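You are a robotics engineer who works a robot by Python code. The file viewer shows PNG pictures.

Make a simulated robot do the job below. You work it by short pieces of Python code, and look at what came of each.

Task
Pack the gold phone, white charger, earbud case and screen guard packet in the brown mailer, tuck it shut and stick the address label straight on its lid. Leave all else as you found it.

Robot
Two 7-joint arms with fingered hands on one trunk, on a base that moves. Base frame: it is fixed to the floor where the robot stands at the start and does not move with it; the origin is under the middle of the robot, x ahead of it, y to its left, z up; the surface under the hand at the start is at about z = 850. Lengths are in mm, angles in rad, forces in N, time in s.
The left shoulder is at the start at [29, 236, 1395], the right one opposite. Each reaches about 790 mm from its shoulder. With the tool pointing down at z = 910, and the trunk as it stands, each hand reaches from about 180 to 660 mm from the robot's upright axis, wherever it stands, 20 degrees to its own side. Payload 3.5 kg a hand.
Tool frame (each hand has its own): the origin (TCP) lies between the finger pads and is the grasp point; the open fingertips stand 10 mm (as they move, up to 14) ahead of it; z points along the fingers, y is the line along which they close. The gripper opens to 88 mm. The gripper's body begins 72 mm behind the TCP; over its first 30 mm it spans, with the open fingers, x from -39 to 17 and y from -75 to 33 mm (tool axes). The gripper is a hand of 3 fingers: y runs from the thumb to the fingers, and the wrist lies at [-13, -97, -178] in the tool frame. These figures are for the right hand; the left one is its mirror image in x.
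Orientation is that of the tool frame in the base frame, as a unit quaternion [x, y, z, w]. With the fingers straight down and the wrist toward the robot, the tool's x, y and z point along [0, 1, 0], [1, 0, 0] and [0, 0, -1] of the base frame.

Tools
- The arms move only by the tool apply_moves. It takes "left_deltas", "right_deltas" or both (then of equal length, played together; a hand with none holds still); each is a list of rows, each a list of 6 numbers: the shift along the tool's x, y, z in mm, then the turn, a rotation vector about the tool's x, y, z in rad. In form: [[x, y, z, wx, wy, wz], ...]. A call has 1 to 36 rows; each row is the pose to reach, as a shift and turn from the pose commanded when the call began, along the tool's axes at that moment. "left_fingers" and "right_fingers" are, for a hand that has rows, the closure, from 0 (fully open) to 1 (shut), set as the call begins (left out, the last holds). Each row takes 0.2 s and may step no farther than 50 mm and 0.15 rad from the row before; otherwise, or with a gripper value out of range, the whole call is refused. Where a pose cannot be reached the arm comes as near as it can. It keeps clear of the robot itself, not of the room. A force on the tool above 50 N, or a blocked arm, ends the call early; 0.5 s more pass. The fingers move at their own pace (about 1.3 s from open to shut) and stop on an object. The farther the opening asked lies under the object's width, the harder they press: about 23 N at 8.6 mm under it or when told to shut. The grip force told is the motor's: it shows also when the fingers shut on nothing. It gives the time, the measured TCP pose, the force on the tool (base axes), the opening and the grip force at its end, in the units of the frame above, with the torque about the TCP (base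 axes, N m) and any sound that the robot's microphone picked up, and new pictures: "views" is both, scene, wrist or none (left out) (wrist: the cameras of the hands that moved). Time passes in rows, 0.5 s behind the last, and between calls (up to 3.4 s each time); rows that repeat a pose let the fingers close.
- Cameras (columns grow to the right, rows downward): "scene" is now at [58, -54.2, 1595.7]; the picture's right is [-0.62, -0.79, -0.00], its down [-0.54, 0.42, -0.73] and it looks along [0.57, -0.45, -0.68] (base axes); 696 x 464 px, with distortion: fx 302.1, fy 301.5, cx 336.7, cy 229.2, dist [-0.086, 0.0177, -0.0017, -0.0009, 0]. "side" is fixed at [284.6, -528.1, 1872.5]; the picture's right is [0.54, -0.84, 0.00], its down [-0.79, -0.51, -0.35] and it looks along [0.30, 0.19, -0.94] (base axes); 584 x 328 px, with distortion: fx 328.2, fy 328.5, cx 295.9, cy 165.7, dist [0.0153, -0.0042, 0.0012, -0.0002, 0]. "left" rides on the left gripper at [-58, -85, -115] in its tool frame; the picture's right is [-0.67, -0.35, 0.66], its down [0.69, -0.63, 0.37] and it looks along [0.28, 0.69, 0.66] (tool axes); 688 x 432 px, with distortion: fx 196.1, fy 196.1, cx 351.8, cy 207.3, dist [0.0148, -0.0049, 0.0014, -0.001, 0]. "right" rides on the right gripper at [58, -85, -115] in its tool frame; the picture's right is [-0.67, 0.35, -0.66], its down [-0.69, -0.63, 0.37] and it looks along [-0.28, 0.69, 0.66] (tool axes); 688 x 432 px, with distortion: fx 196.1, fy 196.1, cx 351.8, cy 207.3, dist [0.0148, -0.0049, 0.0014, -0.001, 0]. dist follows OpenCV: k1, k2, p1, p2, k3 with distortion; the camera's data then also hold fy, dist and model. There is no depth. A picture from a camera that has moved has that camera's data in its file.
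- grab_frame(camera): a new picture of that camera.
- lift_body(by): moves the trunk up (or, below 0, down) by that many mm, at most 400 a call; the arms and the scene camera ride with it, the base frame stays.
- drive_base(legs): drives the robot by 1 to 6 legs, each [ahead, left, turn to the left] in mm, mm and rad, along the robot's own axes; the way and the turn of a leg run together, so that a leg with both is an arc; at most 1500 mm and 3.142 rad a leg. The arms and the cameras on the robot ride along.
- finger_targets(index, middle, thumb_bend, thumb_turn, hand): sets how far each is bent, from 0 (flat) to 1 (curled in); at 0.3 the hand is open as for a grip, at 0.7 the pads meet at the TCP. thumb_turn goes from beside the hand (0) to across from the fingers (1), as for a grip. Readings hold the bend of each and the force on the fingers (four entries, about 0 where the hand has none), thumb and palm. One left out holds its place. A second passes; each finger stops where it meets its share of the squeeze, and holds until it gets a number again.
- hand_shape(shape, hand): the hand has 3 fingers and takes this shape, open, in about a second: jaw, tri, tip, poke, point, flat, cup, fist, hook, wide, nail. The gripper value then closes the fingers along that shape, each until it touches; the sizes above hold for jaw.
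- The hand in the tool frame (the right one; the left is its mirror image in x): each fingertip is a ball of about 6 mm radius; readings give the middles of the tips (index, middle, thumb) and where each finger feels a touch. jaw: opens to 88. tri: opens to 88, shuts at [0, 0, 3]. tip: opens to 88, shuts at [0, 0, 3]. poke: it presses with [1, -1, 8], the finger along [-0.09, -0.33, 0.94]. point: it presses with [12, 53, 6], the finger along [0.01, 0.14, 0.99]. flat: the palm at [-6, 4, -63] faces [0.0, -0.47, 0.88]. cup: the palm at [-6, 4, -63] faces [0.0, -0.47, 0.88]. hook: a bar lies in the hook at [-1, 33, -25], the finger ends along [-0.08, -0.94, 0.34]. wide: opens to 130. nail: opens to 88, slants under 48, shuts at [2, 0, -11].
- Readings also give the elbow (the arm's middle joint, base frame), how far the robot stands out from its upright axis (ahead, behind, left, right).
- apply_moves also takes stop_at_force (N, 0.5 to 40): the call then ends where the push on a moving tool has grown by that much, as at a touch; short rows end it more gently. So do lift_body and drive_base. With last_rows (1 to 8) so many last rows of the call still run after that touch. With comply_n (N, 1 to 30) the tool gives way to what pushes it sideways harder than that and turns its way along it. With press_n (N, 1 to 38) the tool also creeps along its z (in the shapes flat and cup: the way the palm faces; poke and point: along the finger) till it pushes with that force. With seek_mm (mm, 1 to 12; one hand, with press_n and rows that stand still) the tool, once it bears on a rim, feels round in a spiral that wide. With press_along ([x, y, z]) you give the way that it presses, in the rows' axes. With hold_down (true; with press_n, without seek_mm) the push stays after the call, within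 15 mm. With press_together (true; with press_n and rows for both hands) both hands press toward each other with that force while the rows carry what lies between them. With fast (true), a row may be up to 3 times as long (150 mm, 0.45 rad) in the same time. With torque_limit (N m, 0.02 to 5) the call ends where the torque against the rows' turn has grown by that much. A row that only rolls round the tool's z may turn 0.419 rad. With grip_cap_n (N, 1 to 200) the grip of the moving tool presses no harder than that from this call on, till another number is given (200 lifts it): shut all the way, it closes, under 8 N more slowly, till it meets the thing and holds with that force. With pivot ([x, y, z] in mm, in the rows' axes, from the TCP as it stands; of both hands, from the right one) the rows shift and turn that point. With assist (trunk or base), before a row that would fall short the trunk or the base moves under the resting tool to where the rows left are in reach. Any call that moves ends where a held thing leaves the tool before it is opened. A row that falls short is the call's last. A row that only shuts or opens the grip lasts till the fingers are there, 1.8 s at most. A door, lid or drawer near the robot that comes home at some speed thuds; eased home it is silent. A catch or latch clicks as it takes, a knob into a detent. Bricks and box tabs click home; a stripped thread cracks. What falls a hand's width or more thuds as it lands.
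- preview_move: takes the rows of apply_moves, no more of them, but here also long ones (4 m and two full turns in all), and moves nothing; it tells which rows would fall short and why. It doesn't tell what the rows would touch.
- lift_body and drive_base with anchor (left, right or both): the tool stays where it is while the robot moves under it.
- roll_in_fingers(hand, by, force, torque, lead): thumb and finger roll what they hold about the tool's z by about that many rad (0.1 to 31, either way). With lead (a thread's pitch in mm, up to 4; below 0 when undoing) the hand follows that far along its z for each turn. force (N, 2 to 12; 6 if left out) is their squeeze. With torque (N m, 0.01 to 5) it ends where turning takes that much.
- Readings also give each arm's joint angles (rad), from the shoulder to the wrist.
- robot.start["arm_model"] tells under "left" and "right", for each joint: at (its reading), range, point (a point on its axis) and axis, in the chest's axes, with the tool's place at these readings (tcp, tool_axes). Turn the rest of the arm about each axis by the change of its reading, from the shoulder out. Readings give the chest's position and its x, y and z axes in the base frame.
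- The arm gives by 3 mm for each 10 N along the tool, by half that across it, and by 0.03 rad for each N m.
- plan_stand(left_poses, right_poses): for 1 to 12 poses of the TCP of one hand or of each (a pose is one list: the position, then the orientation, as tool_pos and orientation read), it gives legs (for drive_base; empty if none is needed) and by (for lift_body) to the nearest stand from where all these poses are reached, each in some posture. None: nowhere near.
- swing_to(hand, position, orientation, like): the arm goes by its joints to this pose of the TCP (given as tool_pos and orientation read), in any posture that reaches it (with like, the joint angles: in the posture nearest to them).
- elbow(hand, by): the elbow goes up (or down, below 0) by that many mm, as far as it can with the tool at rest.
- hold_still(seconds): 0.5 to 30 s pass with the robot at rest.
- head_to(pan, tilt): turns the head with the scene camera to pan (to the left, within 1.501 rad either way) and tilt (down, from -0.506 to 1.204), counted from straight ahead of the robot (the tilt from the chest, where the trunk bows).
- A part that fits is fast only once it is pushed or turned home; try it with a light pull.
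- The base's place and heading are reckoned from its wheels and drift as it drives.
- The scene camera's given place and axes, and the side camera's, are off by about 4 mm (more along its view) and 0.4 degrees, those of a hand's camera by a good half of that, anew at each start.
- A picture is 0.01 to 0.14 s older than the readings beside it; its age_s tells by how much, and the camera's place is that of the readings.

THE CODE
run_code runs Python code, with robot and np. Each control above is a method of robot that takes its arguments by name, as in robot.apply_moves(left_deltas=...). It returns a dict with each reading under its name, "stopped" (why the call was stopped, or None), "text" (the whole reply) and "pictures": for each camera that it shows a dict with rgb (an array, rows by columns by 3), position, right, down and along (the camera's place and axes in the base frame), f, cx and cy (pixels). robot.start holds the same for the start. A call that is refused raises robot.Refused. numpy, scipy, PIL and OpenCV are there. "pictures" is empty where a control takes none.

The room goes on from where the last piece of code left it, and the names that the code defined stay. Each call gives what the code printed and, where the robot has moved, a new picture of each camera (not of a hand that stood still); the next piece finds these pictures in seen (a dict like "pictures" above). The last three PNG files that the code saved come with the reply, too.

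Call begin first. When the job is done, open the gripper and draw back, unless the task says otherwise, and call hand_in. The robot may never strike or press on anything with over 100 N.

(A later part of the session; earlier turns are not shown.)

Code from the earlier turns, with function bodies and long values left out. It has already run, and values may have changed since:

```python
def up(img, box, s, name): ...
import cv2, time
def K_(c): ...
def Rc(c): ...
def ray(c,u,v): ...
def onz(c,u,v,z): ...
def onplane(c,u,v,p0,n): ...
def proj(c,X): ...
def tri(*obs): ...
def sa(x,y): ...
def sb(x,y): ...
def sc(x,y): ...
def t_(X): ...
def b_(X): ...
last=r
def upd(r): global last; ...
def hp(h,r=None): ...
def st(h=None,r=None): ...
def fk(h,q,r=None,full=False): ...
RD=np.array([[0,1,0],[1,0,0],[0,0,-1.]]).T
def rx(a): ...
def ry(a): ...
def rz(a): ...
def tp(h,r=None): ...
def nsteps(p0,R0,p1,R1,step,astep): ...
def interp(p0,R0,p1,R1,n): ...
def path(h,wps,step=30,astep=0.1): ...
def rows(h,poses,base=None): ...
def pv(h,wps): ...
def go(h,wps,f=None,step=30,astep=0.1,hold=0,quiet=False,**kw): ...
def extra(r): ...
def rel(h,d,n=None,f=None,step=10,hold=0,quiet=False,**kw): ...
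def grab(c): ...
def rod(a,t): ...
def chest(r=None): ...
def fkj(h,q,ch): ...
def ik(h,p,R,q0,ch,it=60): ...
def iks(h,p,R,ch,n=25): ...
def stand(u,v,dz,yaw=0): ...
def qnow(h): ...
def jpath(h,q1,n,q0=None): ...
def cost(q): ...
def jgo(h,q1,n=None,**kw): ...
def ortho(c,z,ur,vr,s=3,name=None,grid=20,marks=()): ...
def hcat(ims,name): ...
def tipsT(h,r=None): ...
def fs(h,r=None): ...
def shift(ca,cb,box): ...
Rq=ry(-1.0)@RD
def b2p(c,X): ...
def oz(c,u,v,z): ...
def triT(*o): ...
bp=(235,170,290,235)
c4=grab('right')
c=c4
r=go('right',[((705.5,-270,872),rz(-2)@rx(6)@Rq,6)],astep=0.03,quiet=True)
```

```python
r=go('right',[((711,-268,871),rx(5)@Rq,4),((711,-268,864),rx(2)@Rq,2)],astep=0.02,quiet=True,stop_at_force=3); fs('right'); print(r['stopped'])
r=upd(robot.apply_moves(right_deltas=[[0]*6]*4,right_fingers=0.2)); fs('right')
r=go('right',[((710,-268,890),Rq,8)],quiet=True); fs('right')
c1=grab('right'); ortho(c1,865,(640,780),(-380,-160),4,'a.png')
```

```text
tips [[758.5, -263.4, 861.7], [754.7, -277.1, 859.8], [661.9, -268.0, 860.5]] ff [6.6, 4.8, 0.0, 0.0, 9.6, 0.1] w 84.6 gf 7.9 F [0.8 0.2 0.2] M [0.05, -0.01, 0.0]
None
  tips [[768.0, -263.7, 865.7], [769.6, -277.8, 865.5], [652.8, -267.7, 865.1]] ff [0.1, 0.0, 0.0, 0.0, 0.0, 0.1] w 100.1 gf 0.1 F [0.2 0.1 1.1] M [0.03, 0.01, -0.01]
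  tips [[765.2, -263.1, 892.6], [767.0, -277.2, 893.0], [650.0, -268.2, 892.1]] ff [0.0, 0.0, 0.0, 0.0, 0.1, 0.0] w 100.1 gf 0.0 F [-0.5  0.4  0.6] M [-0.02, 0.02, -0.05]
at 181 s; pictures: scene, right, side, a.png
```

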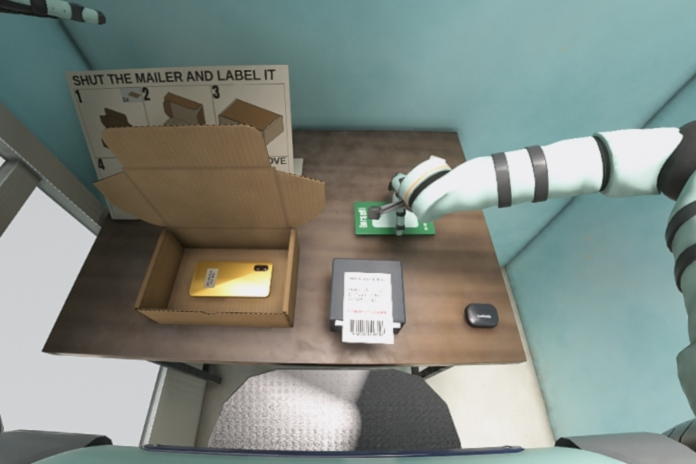

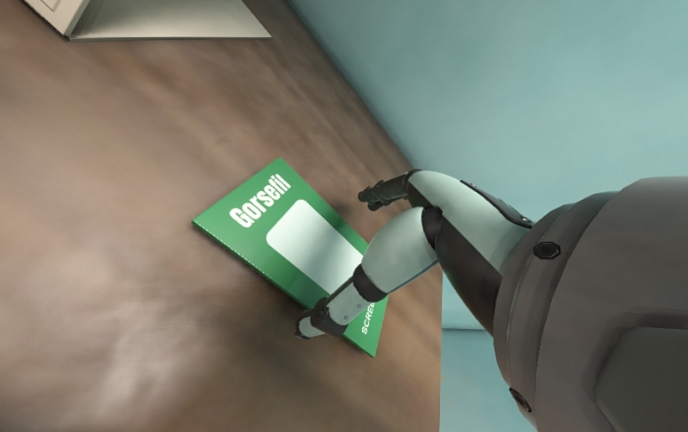

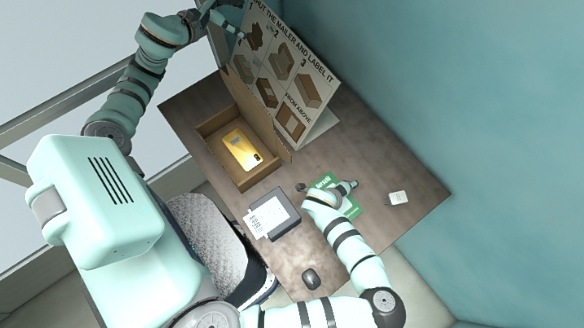

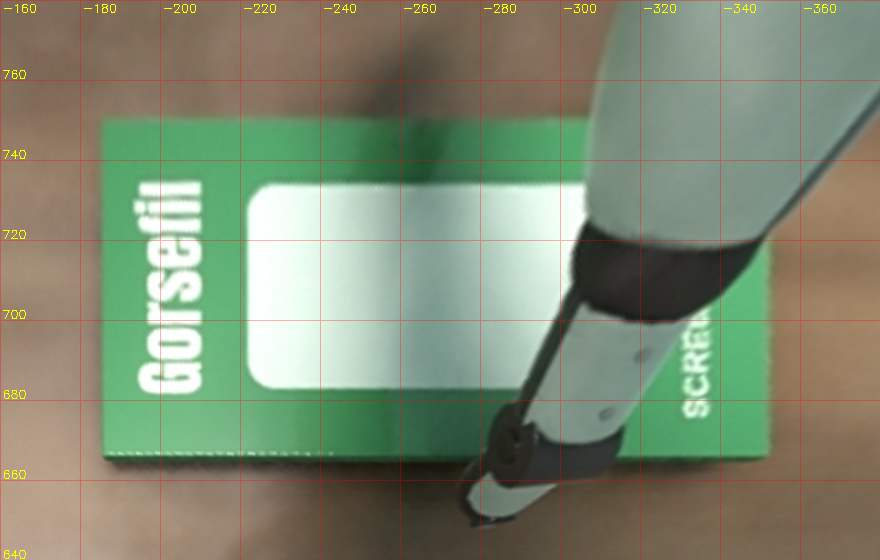

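```python
r=go('right',[((709,-268.5,868),Rq,6)],f=0.25,quiet=True); fs('right')
r=rel('right',[0,0,-15],step=1.5,stop_at_force=2.5,quiet=True); fs('right'); print(r['stopped'],tp('right')[0])
r=upd(robot.apply_moves(right_deltas=[[0]*6]*10,right_fingers=1.0,grip_cap_n=5,press_n=1.5)); fs('right'); print(r['right_fingertips'],tp('right')[0])
c1=grab('right')
r=rel('right',[0,0,10],step=2,hold=2,quiet=True); fs('right'); print(r['stopped'])
c2=grab('right'); print(shift(c1,c2,bp))
hcat([cv2.resize(c['rgb'][130:370,190:430],None,fx=3.3,fy=3.3,interpolation=cv2.INTER_CUBIC) for c in (c1,c2)],'a.png')
```

```text
tips [[758.5, -262.6, 867.1], [765.8, -276.8, 870.4], [655.4, -267.9, 869.2]] ff [0.1, 0.0, 0.1, 0.0, 0.0, 0.1] w 94.3 gf 0.1 F [0.1 0.9 0.2] M [0.0, 0.0, 0.01]
  tips [[762.3, -264.2, 854.2], [766.1, -277.9, 856.3], [655.7, -269.1, 855.6]] ff [0.9, 0.0, 0.0, 0.0, 0.7, 0.1] w 95.4 gf 0.1 F [ 1.  -0.2  2.1] M [-0.04, -0.01, 0.04]
stopped in row 10 (right hand): the force on the tool changed by as much as was asked; the commanded pose now lies on the row's line, as far along as the tool got [ 710.8 -268.7  855.6]
  tips [[758.0, -264.4, 855.8], [752.3, -278.4, 856.0], [659.0, -268.7, 857.0]] ff [2.2, 4.1, 0.1, 0.0, 4.6, 0.1] w 81.5 gf 5.0 F [0.9 0.  3.5] M [0.04, -0.03, 0.02]
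[[4.6, 48.5, 3.3], [-9.4, 42.9, 3.0], [0.1, -50.4, 0.3]] [ 709.4 -268.9  858.2]
  tips [[759.7, -261.4, 865.5], [753.5, -275.1, 865.0], [660.6, -266.5, 866.1]] ff [1.8, 2.4, 0.0, 0.1, 4.3, 0.0] w 83.9 gf 5.7 F [ 0.8 -0.  -0.4] M [0.01, -0.02, -0.01]
None
[-4.31, 5.72]
at 189 s; pictures: scene, right, side, a.png
```

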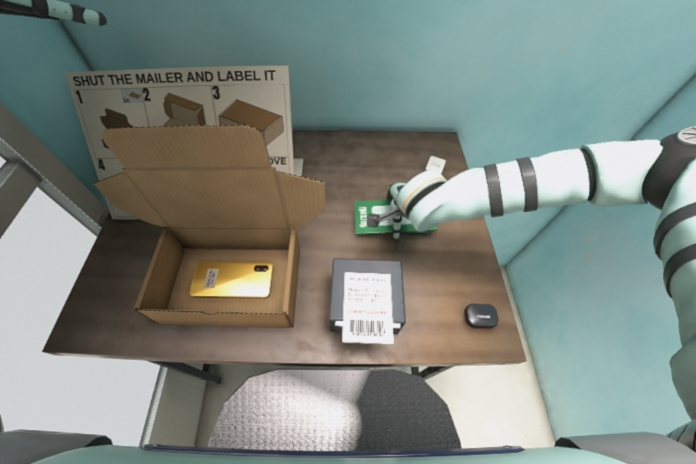

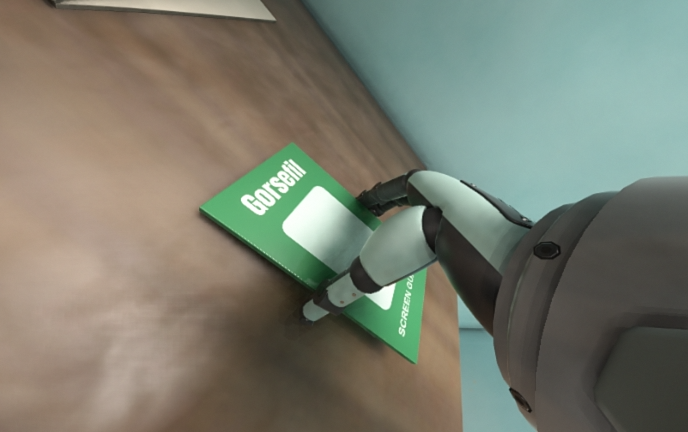

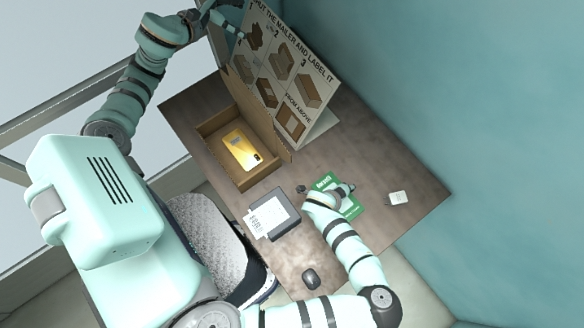

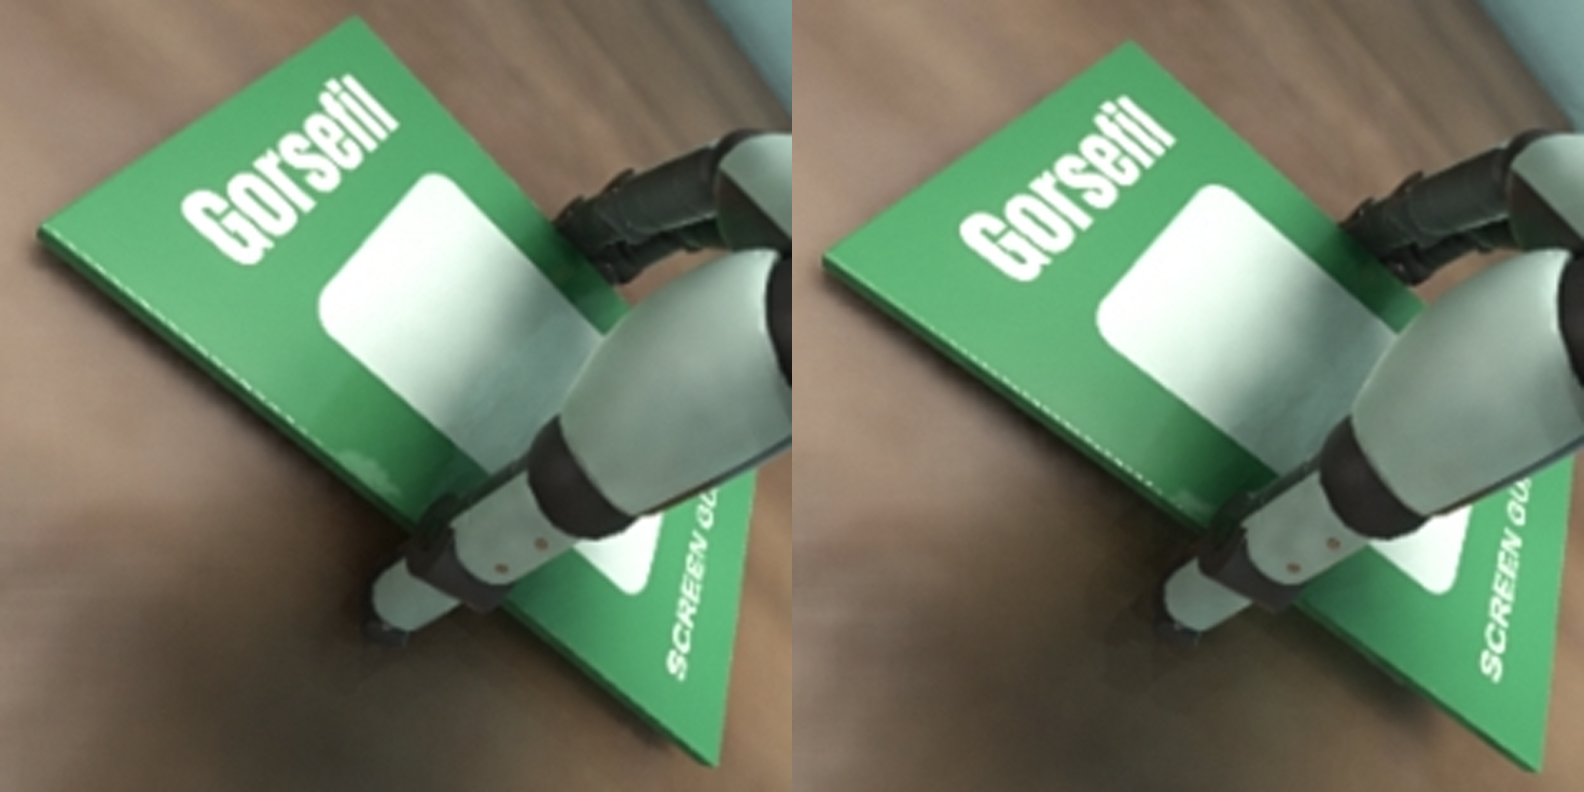

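```python
r=rel('right',[0,0,15],step=3,hold=2,quiet=True); fs('right'); c3=grab('right'); print(shift(c2,c3,bp))
for k in range(3):
    r=upd(robot.hold_still(seconds=3)); c5=grab('right'); print(shift(c3,c5,bp),r['right_fingertips'],r['right_finger forces'])
```

```text
tips [[757.4, -263.0, 880.0], [751.4, -277.0, 880.2], [660.6, -268.7, 880.1]] ff [1.6, 2.4, 0.1, 0.0, 4.2, 0.0] w 76.3 gf 4.7 F [ 0.4  0.9 -0.7] M [0.01, 0.0, 0.0]
[0.09, 0.82]
[-3.58, 5.84] [[5.7, 48.5, 3.3], [-8.4, 42.5, 3.0], [0.1, -50.8, 0.8]] [2.5, 2.4, 0.1, 0.1, 4.6, 0.0]
[-3.19, 5.52] [[5.7, 48.5, 3.3], [-10.3, 41.9, 3.9], [-0.8, -50.9, 0.9]] [2.2, 1.7, 0.1, 0.0, 4.0, 0.1]
[-3.66, 5.82] [[5.7, 48.5, 3.3], [-8.4, 41.9, 3.3], [-0.8, -50.9, 0.9]] [2.2, 2.0, 0.0, 0.0, 4.2, 0.0]
at 200 s; pictures: scene, right, side
```

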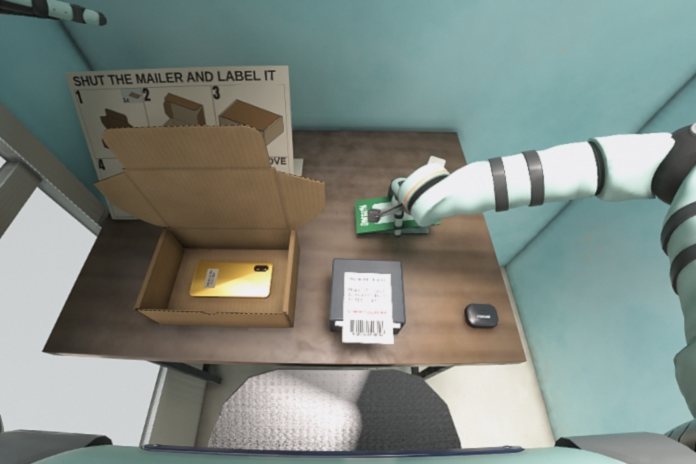

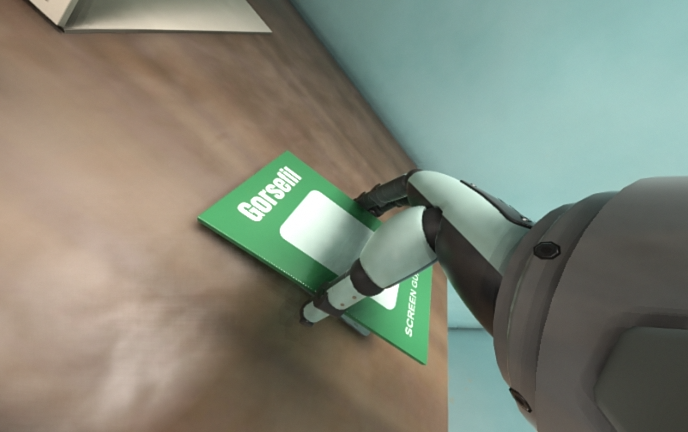

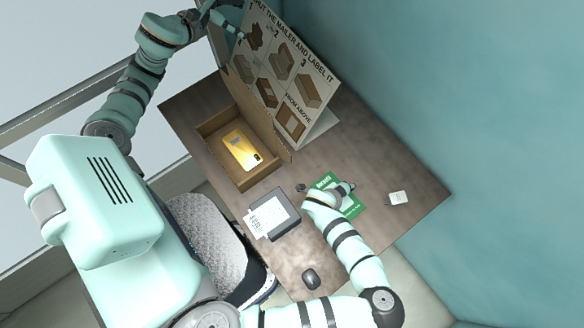

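```python
R6=rx(7)@Rq
r=go('right',[((690,-275,985),rx(3)@Rq,22),((600,-260,992),rx(3)@Rq,28),((560,-120,992),rx(3)@Rq,28),((568,54,985),rx(3)@Rq,28),((569,54,900),R6,16)]); fs('right')
c6=grab('right'); print(shift(c5,c6,bp))
```

```text
right T [570.4  55.  901.8] y [1.0, 0.001, 0.019] z [0.019, 0.121, -0.992] F [-0.1 -0.4 -0.4] w 76.7 gf 4.9 elb [ 544.  -242.8 1169.2] q [1.646, -0.08, -1.607, 1.534, 1.34, -1.766, 2.686]
  >> right joints allow a turn about the tool's z of: [0.349, -1.745]
  >> stops so far: 1
  tips [[618.9, 61.1, 900.2], [613.2, 45.8, 898.9], [521.5, 55.4, 899.9]] ff [1.7, 1.9, 0.0, 0.0, 3.6, 0.0] w 76.7 gf 4.9 F [-0.1 -0.4 -0.4] M [-0.01, -0.03, -0.02]
[-1.36, 6.12]
at 206 s; pictures: scene, right, side
```

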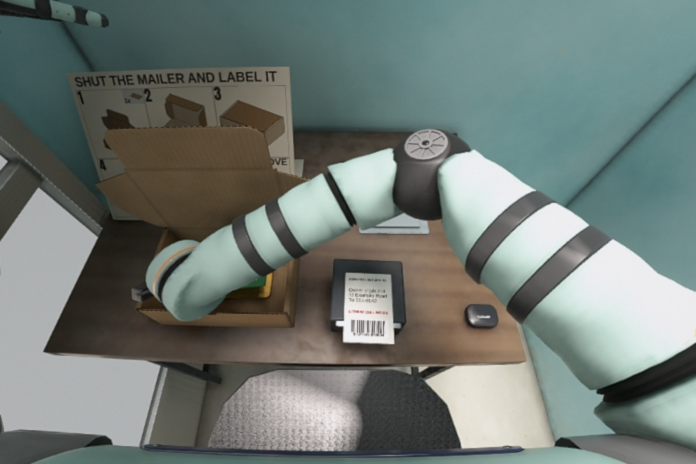

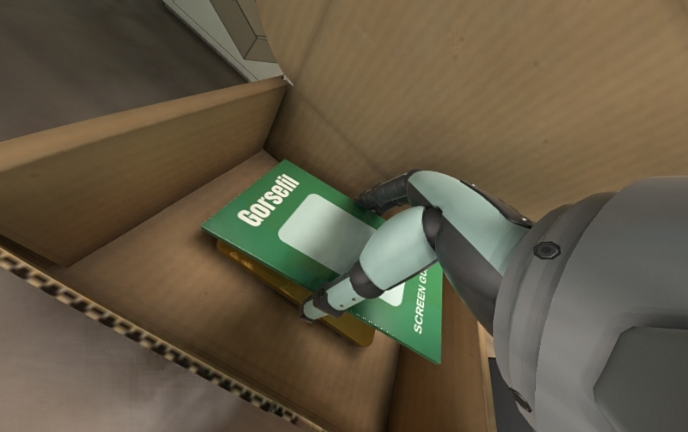

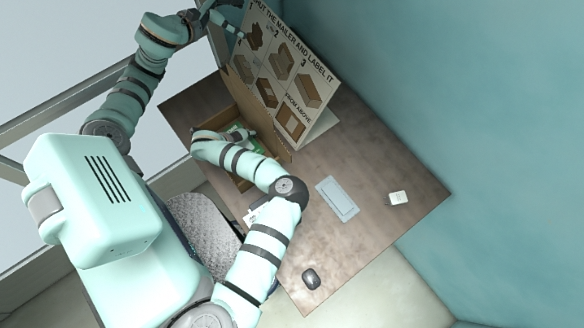

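```python
r=go('right',[((566.5,54,874),R6,7)],quiet=True); fs('right')
r=go('right',[((566.5,54,865),rx(4)@Rq,2)],astep=0.02,stop_at_force=3,quiet=True); fs('right'); print(r['stopped'])
r=upd(robot.apply_moves(right_deltas=[[0]*6]*5,right_fingers=0.25)); fs('right'); extra(r)
r=go('right',[((564,54,900),Rq,6),((560,54,985),Rq,20)]); 
c9=grab('right'); ortho(c9,868,(470,650),(-80,190),3,'a.png')
```

```text
tips [[612.0, 61.0, 873.6], [605.9, 45.9, 870.2], [515.0, 54.7, 872.2]] ff [3.3, 4.4, 0.0, 0.0, 6.6, 0.1] w 80.1 gf 4.9 F [0.1 0.3 0.8] M [-0.01, -0.01, 0.01]
  tips [[613.8, 57.7, 863.2], [607.5, 44.0, 861.4], [516.6, 52.3, 862.9]] ff [6.7, 6.2, 0.0, 0.1, 8.0, 0.0] w 80.9 gf 5.0 F [ 1.1 -0.4  1. ] M [0.07, 0.04, 0.0]
None
  tips [[619.8, 58.0, 865.0], [623.1, 43.3, 864.0], [513.3, 53.3, 864.8]] ff [0.1, 0.0, 0.0, 0.0, 0.0, 0.0] w 95.2 gf 0.0 F [0.3 0.2 0. ] M [0.01, 0.0, -0.01]
  >> right joints allow a turn about the tool's z of: [0.349, -1.571]
  >> stops so far: 1
right T [560.9  55.1 984.2] y [1.0, -0.001, 0.018] z [0.018, 0.002, -1.0] F [-1.3  0.2  0.9] w 95.2 gf 0.0 elb [ 538.7 -225.1 1250.8] q [1.951, -0.054, -1.525, 1.567, 1.714, -1.862, 2.677]
  >> right joints allow a turn about the tool's z of: [0.0, -2.967]
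  >> stops so far: 1
at 214 s; pictures: scene, right, side, a.png
```

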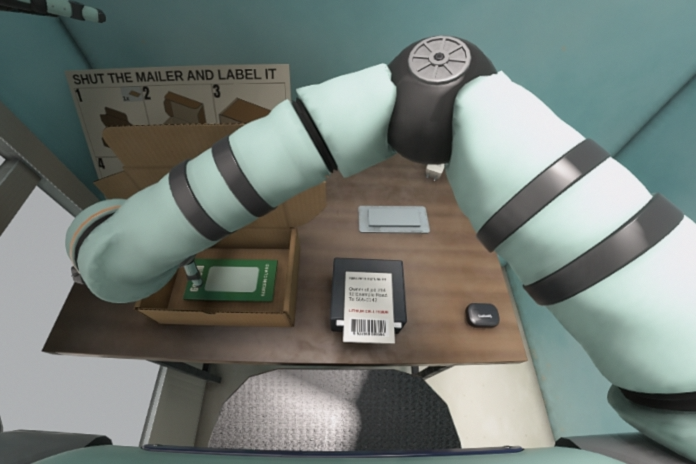

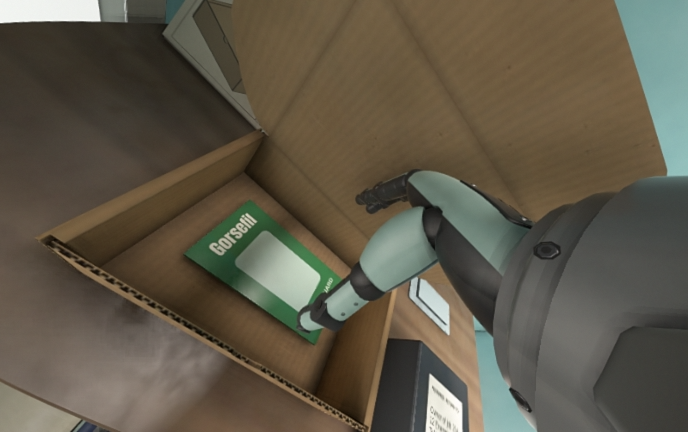

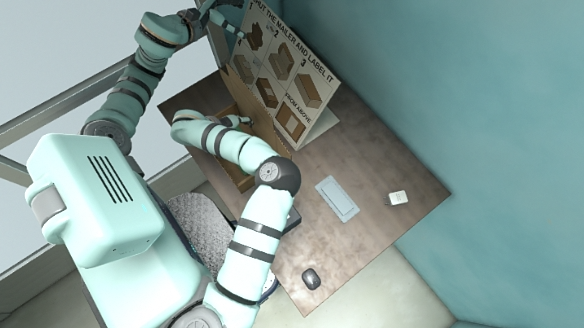

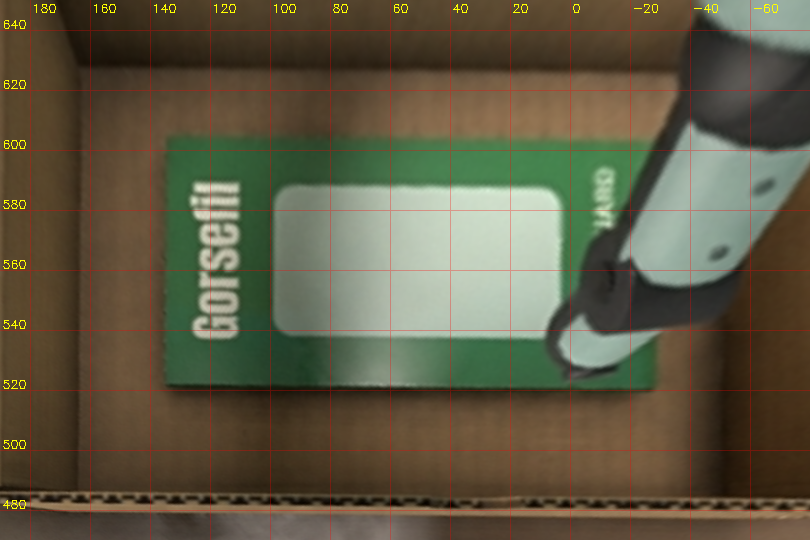

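```python
r=go('right',[((560,-120,990),Rq),((620,-280,990),Rq),((780,-380,970),RD)],step=28)
r=upd(robot.hand_shape(shape='jaw',hand='right')); c1=grab('right')
Rc_=rz(62)@RD
print(pv('right',[((860,-390,930),Rc_),((865,-385,865),Rc_)]))
r=go('right',[((860,-395,930),Rc_)]); c2=grab('right')
hcat([ortho(c,878,(810,920),(-440,-330),6,grid=10) for c in [c1,c2]],'a.png')
ortho(c1,858,(640,780),(-380,-160),3,'b.png')
```

```text
right T [ 779.  -379.8  969.7] y [1.0, 0.004, 0.003] z [0.003, -0.002, -1.0] F [-0.3 -0.3  0.5] w 95.2 gf 0.0 elb [ 494.5 -590.1 1246.4] q [1.536, 1.194, -1.613, 1.829, 1.262, -1.056, 1.541]
  >> right joints allow a turn about the tool's z of: [1.92, -0.524]
  >> stops so far: 1
every row is in reach
right fingertips at the last pose, as now bent (base frame): [[719.0, -617.0, 864.0], [729.0, -627.0, 864.0], [649.0, -687.0, 866.0]]
right T [ 860.3 -396.6  930.4] y [0.476, 0.88, -0.002] z [-0.004, 0.0, -1.0] F [ 0.2 -0.   0.3] w 82.1 gf 0.0 elb [ 540.8 -524.9 1158.3] q [1.292, 0.82, -1.185, 0.803, 2.389, -1.211, -0.71]
  >> right joints allow a turn about the tool's z of: [0.698, -0.175]
  >> stops so far: 1
at 223 s; pictures: scene, right, side, a.png, b.png
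```

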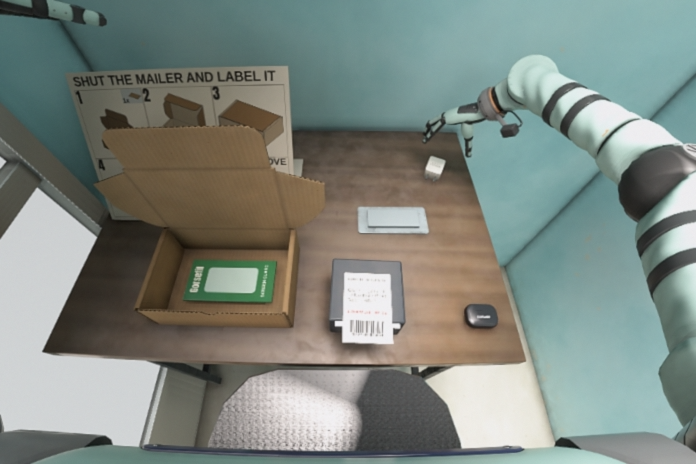

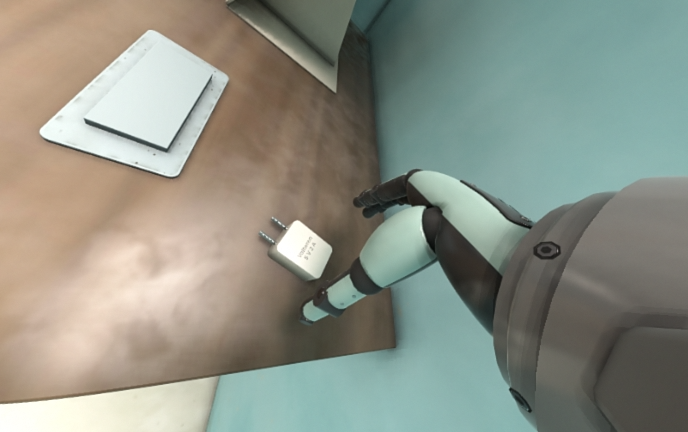

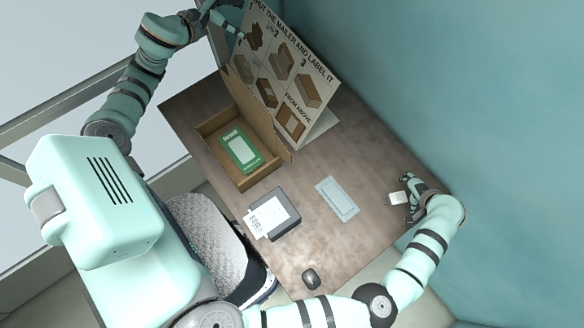

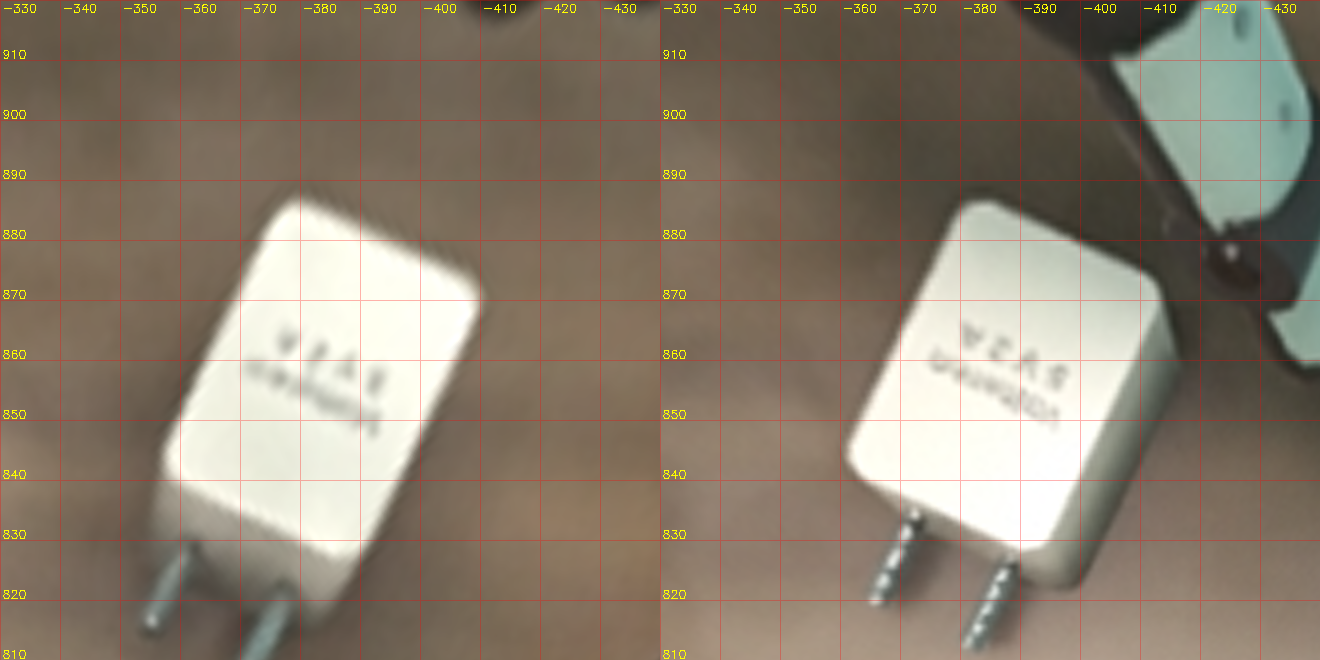

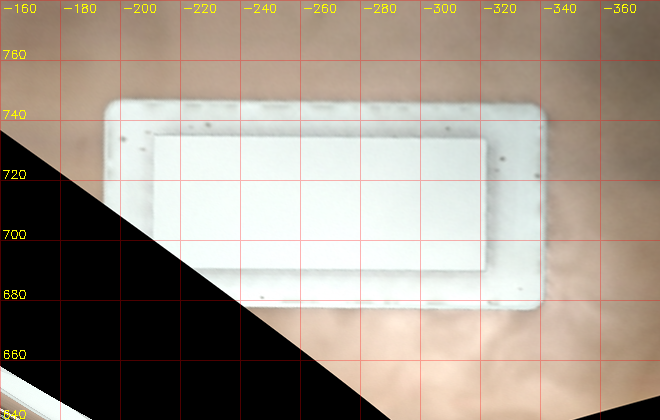

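```python
Rc_=rz(66)@RD
r=go('right',[((856,-385.5,900),Rc_,15)],f=0.3,quiet=True); fs('right')
r=go('right',[((856,-385.5,865),Rc_,5)],stop_at_force=3,quiet=True); fs('right'); print(r['stopped'])
r=upd(robot.apply_moves(right_deltas=[[0]*6]*6,right_fingers=1.0,grip_cap_n=10)); fs('right')
r=rel('right',[0,0,30],step=6,hold=2,quiet=True); fs('right'); print(r['stopped'])
Rb=rz(90)@RD
print(pv('right',[((780,-340,985),Rc_),((600,-260,990),rz(75)@RD),((562,-100,990),Rb),((562,92,985),Rb),((562,92,883),Rb)]))
```

```text
tips [[866.4, -348.6, 896.4], [879.3, -354.9, 897.3], [841.3, -418.7, 897.2]] ff [0.0, 0.0, 0.0, 0.0, 0.1, 0.1] w 64.1 gf 0.1 F [-0.1  0.3  0.5] M [-0.02, -0.01, 0.01]
  tips [[868.1, -348.5, 860.0], [880.8, -354.9, 861.1], [842.4, -418.4, 861.3]] ff [0.0, 0.1, 0.0, 0.0, 0.2, 0.1] w 64.1 gf 0.1 F [ 0.8 -0.6  0.3] M [-0.01, -0.04, -0.02]
None
  tips [[859.9, -365.2, 860.5], [873.6, -371.3, 862.1], [846.8, -409.7, 861.6]] ff [6.3, 3.8, 0.1, 0.0, 10.1, 0.0] w 30.4 gf 9.9 F [-0.7 -0.7 -0.2] M [-0.01, 0.01, 0.03]
  tips [[859.1, -366.2, 891.2], [872.8, -372.3, 892.8], [846.0, -410.7, 892.3]] ff [6.3, 3.8, 0.0, 0.0, 10.0, 0.1] w 30.6 gf 10.0 F [ 1.   0.2 -1.4] M [-0.05, 0.0, 0.02]
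None
every row is in reach
right fingertips at the last pose, as now bent (base frame): [[563.0, -81.0, 879.0], [577.0, -86.0, 880.0], [553.0, -126.0, 880.0]]
at 231 s; pictures: scene, right, side
```

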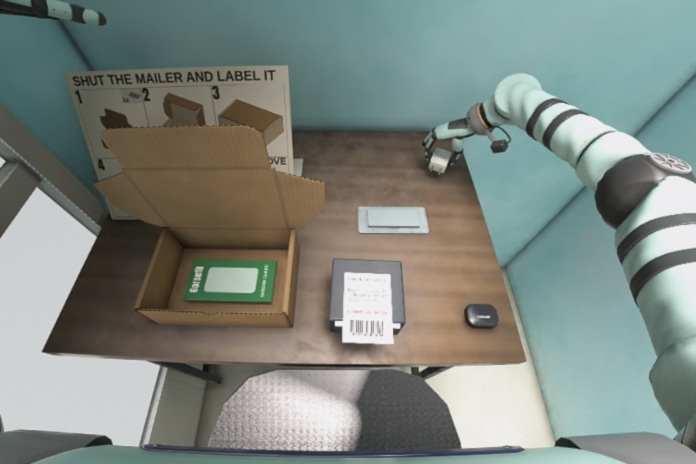

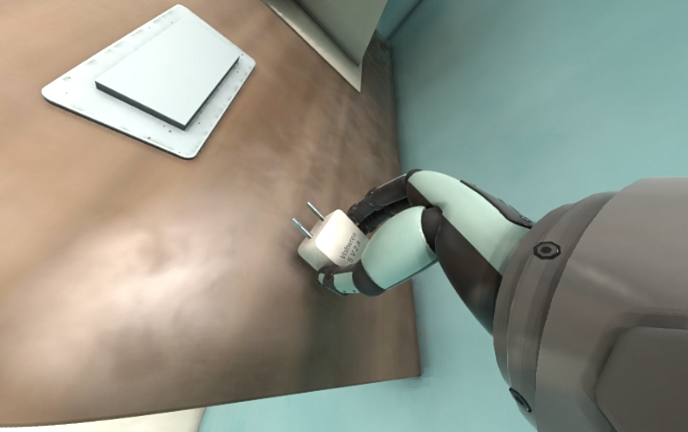

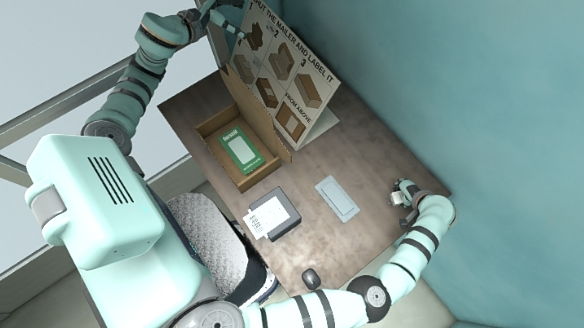

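```python
r=go('right',[((780,-340,985),Rc_),((600,-260,990),Rc_),((560,-100,990),Rc_),((568,88,985),Rc_)],step=25); fs('right')
if not r['stopped']:
    r=go('right',[((568,88,897),Rc_,14)],quiet=True); fs('right'); print(r['stopped'])
    r=rel('right',[0,0,-22],step=2,stop_at_force=2.5,quiet=True); fs('right'); print(r['stopped'],tp('right')[0])
```

```text
right T [569.9  89.3 985.2] y [0.41, 0.912, 0.004] z [0.0, 0.004, -1.0] F [ 0.1 -0.3 -0.5] w 30.5 gf 9.4 elb [ 568.7 -286.7 1204.6] q [1.714, 0.124, -1.407, 1.573, 1.396, -1.094, 1.112]
  >> right joints allow a turn about the tool's z of: [0.873, -1.396]
  >> stops so far: 1
  tips [[573.3, 107.5, 981.8], [585.8, 102.7, 982.7], [559.4, 64.6, 982.8]] ff [6.6, 3.4, 0.0, 0.1, 9.9, 0.0] w 30.5 gf 9.4 F [ 0.1 -0.3 -0.5] M [-0.02, -0.02, 0.03]
  tips [[569.6, 106.1, 894.9], [582.1, 101.2, 895.8], [555.6, 63.1, 896.4]] ff [6.1, 3.4, 0.0, 0.1, 9.6, 0.0] w 30.2 gf 9.9 F [ 0.1  0.5 -0.5] M [0.03, -0.02, 0.02]
None
  tips [[573.0, 106.8, 877.3], [584.8, 101.7, 878.7], [557.6, 63.7, 879.3]] ff [6.4, 3.3, 0.0, 0.0, 9.7, 0.0] w 30.2 gf 10.2 F [ 0.5 -0.4  1.7] M [-0.03, -0.01, 0.02]
stopped in row 10 (right hand): the force on the tool changed by as much as was asked; the commanded pose now lies on the row's line, as far along as the tool got [568.8  88.3 881.4]
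at 243 s; pictures: scene, right, side
```

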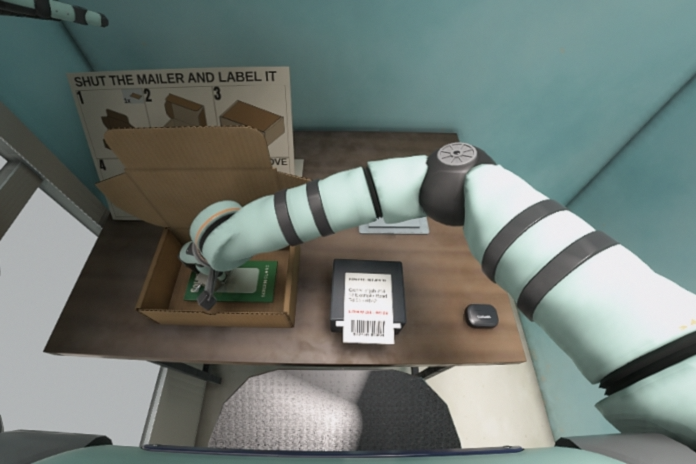

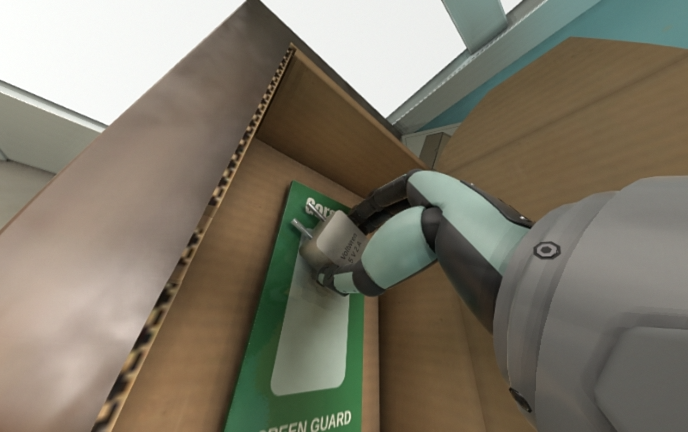

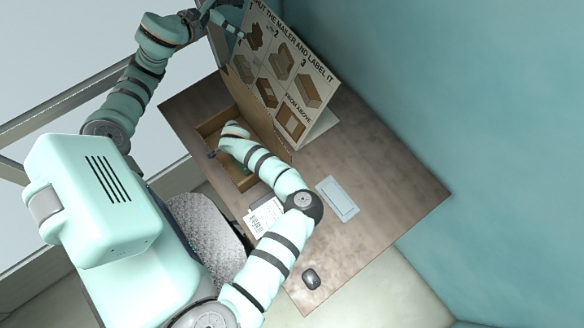

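```python
r=upd(robot.apply_moves(right_deltas=[[0]*6]*4,right_fingers=0.38)); fs('right'); extra(r)
r=go('right',[((568,88,925),Rc_,8),((560,80,990),Rc_,20),((570,-120,995),rz(40)@RD),((620,-300,990),rz(10)@RD),((640,-420,970),RD)],step=28)
r=upd(robot.drive_base(legs=[[-90,0,0]])); st(); extra(r)
print(pv('right',[((500,-420,930),RD),((496,-407,862),RD)]))
```

```text
tips [[577.9, 120.8, 877.2], [591.0, 114.7, 877.2], [555.5, 56.9, 878.9]] ff [0.1, 0.0, 0.0, 0.0, 0.1, 0.1] w 55.5 gf 0.1 F [-0.5  0.9 -0.3] M [0.01, 0.01, -0.01]
  >> right joints allow a turn about the tool's z of: [1.047, -1.222]
  >> stops so far: 1
right T [ 639.3 -422.2  968.7] y [1.0, 0.007, -0.003] z [-0.003, 0.007, -1.0] F [0.3 0.4 0.6] w 55.5 gf 0.0 elb [ 393.5 -656.8 1259.3] q [1.342, 1.573, -1.541, 2.363, 1.061, -1.136, 1.749]
  >> right joints allow a turn about the tool's z of: [0.873, -0.524]
  >> stops so far: 1
left T [ 615.9  147.6 1264.8] y [0.506, 0.862, -0.013] z [0.763, -0.455, -0.459] F [-0.3 -0.   0.6] w 87.6 gf 0.1 elb [ 373.1  305.  1100.7] q [0.826, 0.918, 0.133, 2.342, 1.508, -2.414, 2.878]
right T [ 551.2 -423.2  967.8] y [1.0, 0.007, 0.0] z [0.0, 0.007, -1.0] F [ 0.6 -1.4 -0.8] w 55.5 gf 0.0 elb [ 309.5 -656.4 1260.4] q [1.34, 1.569, -1.543, 2.358, 1.059, -1.134, 1.745]
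  >> stops so far: 1
every row is in reach
right fingertips at the last pose, as now bent (base frame): [[364.0, -554.0, 858.0], [360.0, -567.0, 858.0], [300.0, -536.0, 859.0]]
at 253 s; pictures: scene, right, left, side
```

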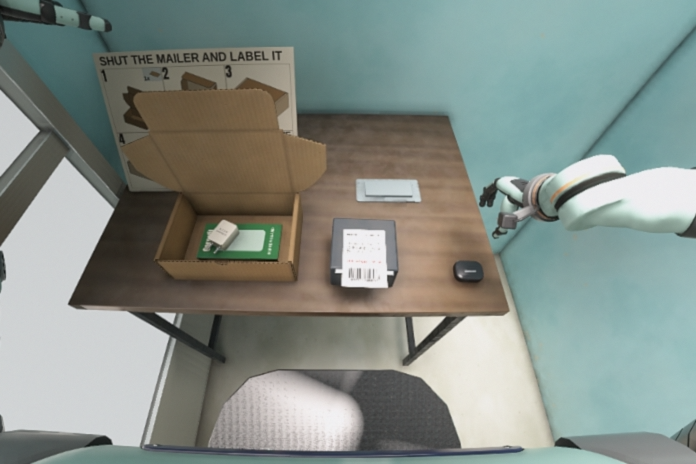

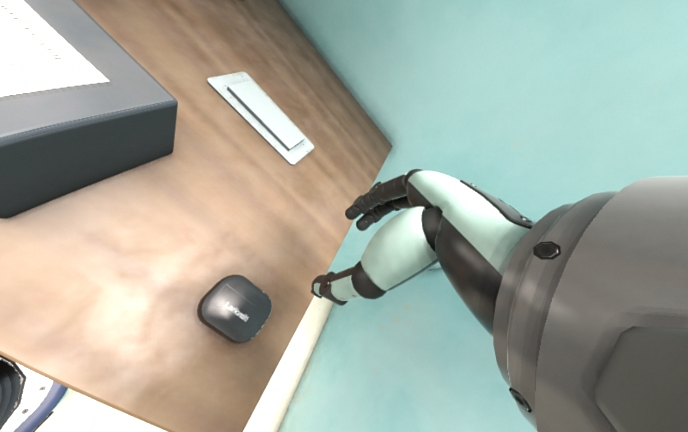

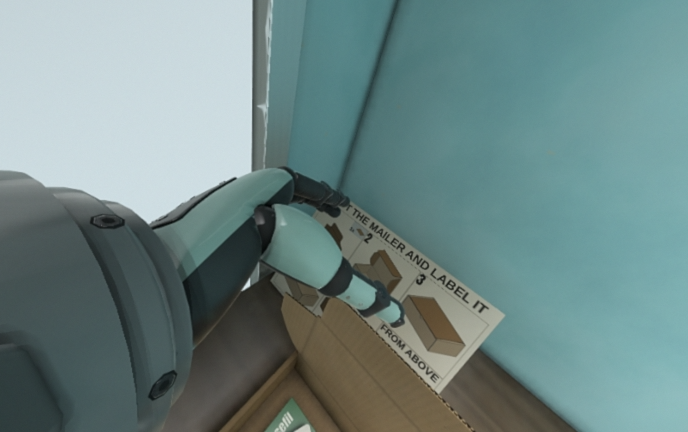

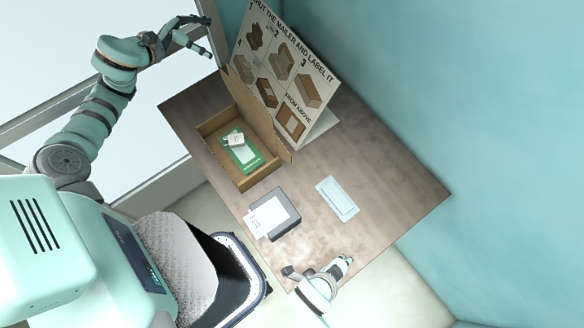

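```python
c1=seen['right']
r=go('right',[((500,-430,915),RD)],f=0.15,step=15); c2=grab('right')
hcat([ortho(c,866,(450,550),(-460,-360),6,grid=10) for c in [c1,c2]],'a.png')
```

```text
right T [ 500.1 -427.5  915.5] y [1.0, -0.003, 0.0] z [0.0, 0.0, -1.0] F [-0.1  1.  -0.8] w 75.8 gf 0.1 elb [ 291.6 -663.2 1237.1] q [1.133, 1.583, -1.585, 2.47, 0.747, -1.169, 1.941]
  >> right joints allow a turn about the tool's z of: [0.698, -0.524]
  >> stops so far: 1
at 255 s; pictures: scene, right, side, a.png
```

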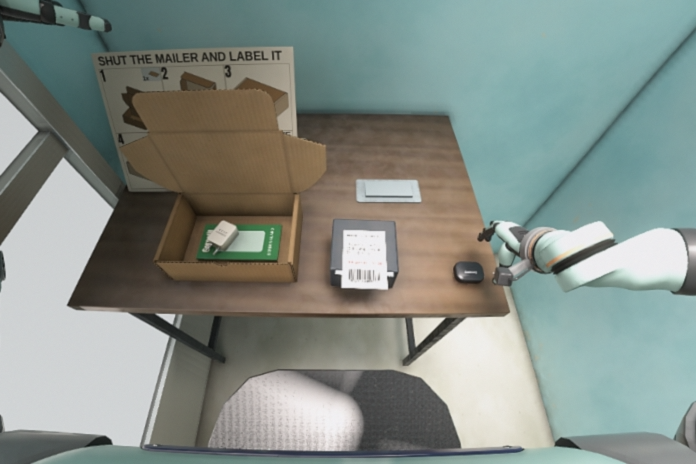

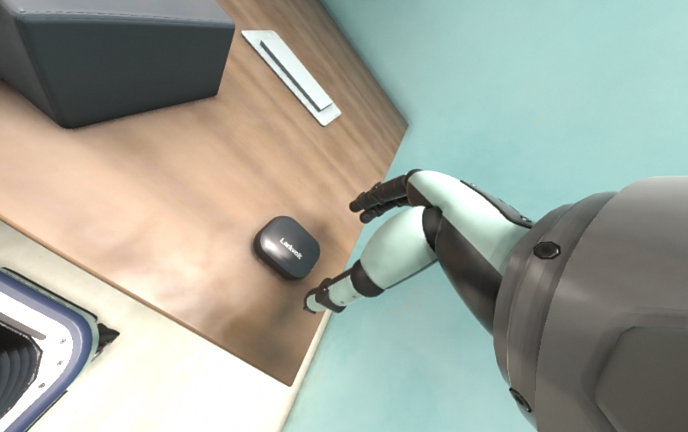

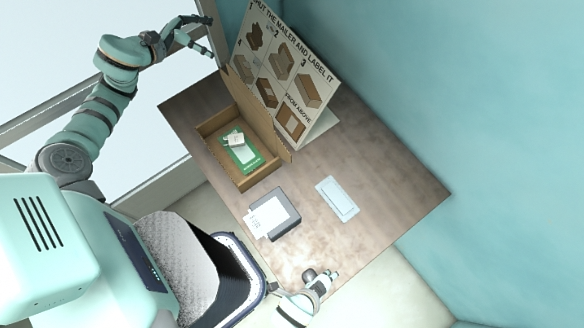

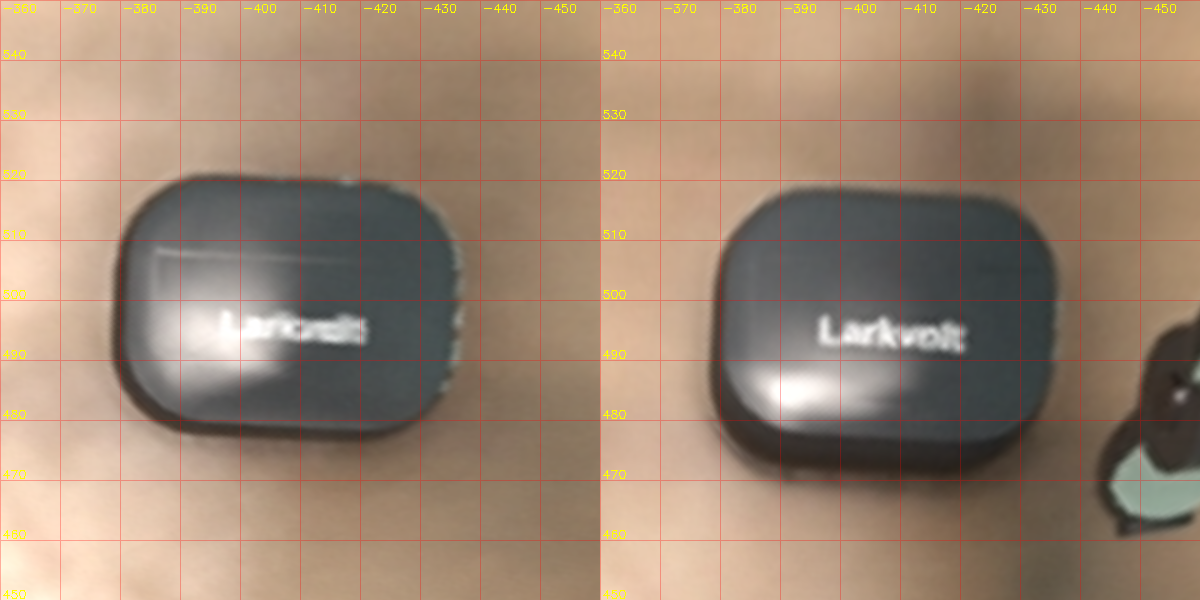

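```python
Rp=rz(-2.5)@ry(-0.5)@RD
r=go('right',[((498.5,-407,885),Rp,12)],f=0.3,quiet=True); fs('right')
r=go('right',[((498.5,-407,862),Rp,4)],stop_at_force=3,quiet=True); fs('right'); print(r['stopped'])
r=upd(robot.apply_moves(right_deltas=[[0]*6]*6,right_fingers=1.0,grip_cap_n=8)); fs('right')
c1=grab('right')
r=rel('right',[0,0,20],step=5,hold=6,quiet=True); fs('right'); print(r['stopped'])
c2=grab('right'); print(shift(c1,c2,(305,215,345,270)))
print(pv('right',[((520,-400,985),RD),((560,-260,990),RD),((565,12,985),RD),((565,12,880),RD)]))
```

```text
tips [[534.1, -403.2, 880.8], [534.5, -416.8, 879.9], [461.0, -405.0, 881.8]] ff [0.0, 0.0, 0.1, 0.0, 0.1, 0.0] w 62.7 gf 0.1 F [-0.1  0.1  0.1] M [-0.03, -0.0, 0.03]
  tips [[534.2, -401.9, 859.5], [534.4, -416.3, 859.8], [461.1, -403.8, 859.7]] ff [0.0, 0.0, 0.0, 0.1, 0.0, 0.1] w 62.8 gf 0.1 F [ 1.  -0.7 -0.3] M [0.0, 0.05, 0.01]
None
  tips [[521.4, -402.2, 858.7], [521.2, -416.1, 859.8], [468.8, -404.3, 858.9]] ff [5.3, 2.7, 0.0, 0.0, 8.1, 0.0] w 37.6 gf 7.9 F [-0.6 -0.3 -0.2] M [0.0, 0.0, -0.02]
  tips [[522.2, -403.6, 879.8], [522.6, -418.4, 880.4], [470.3, -406.7, 879.5]] ff [5.3, 2.8, 0.0, 0.0, 8.0, 0.1] w 37.5 gf 8.1 F [-0.1 -0.7 -0.2] M [0.06, -0.01, -0.03]
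None
[-0.1, 0.14]
every row is in reach
right fingertips at the last pose, as now bent (base frame): [[559.0, -180.0, 875.0], [555.0, -194.0, 876.0], [509.0, -168.0, 876.0]]
at 262 s; pictures: scene, right, side
```

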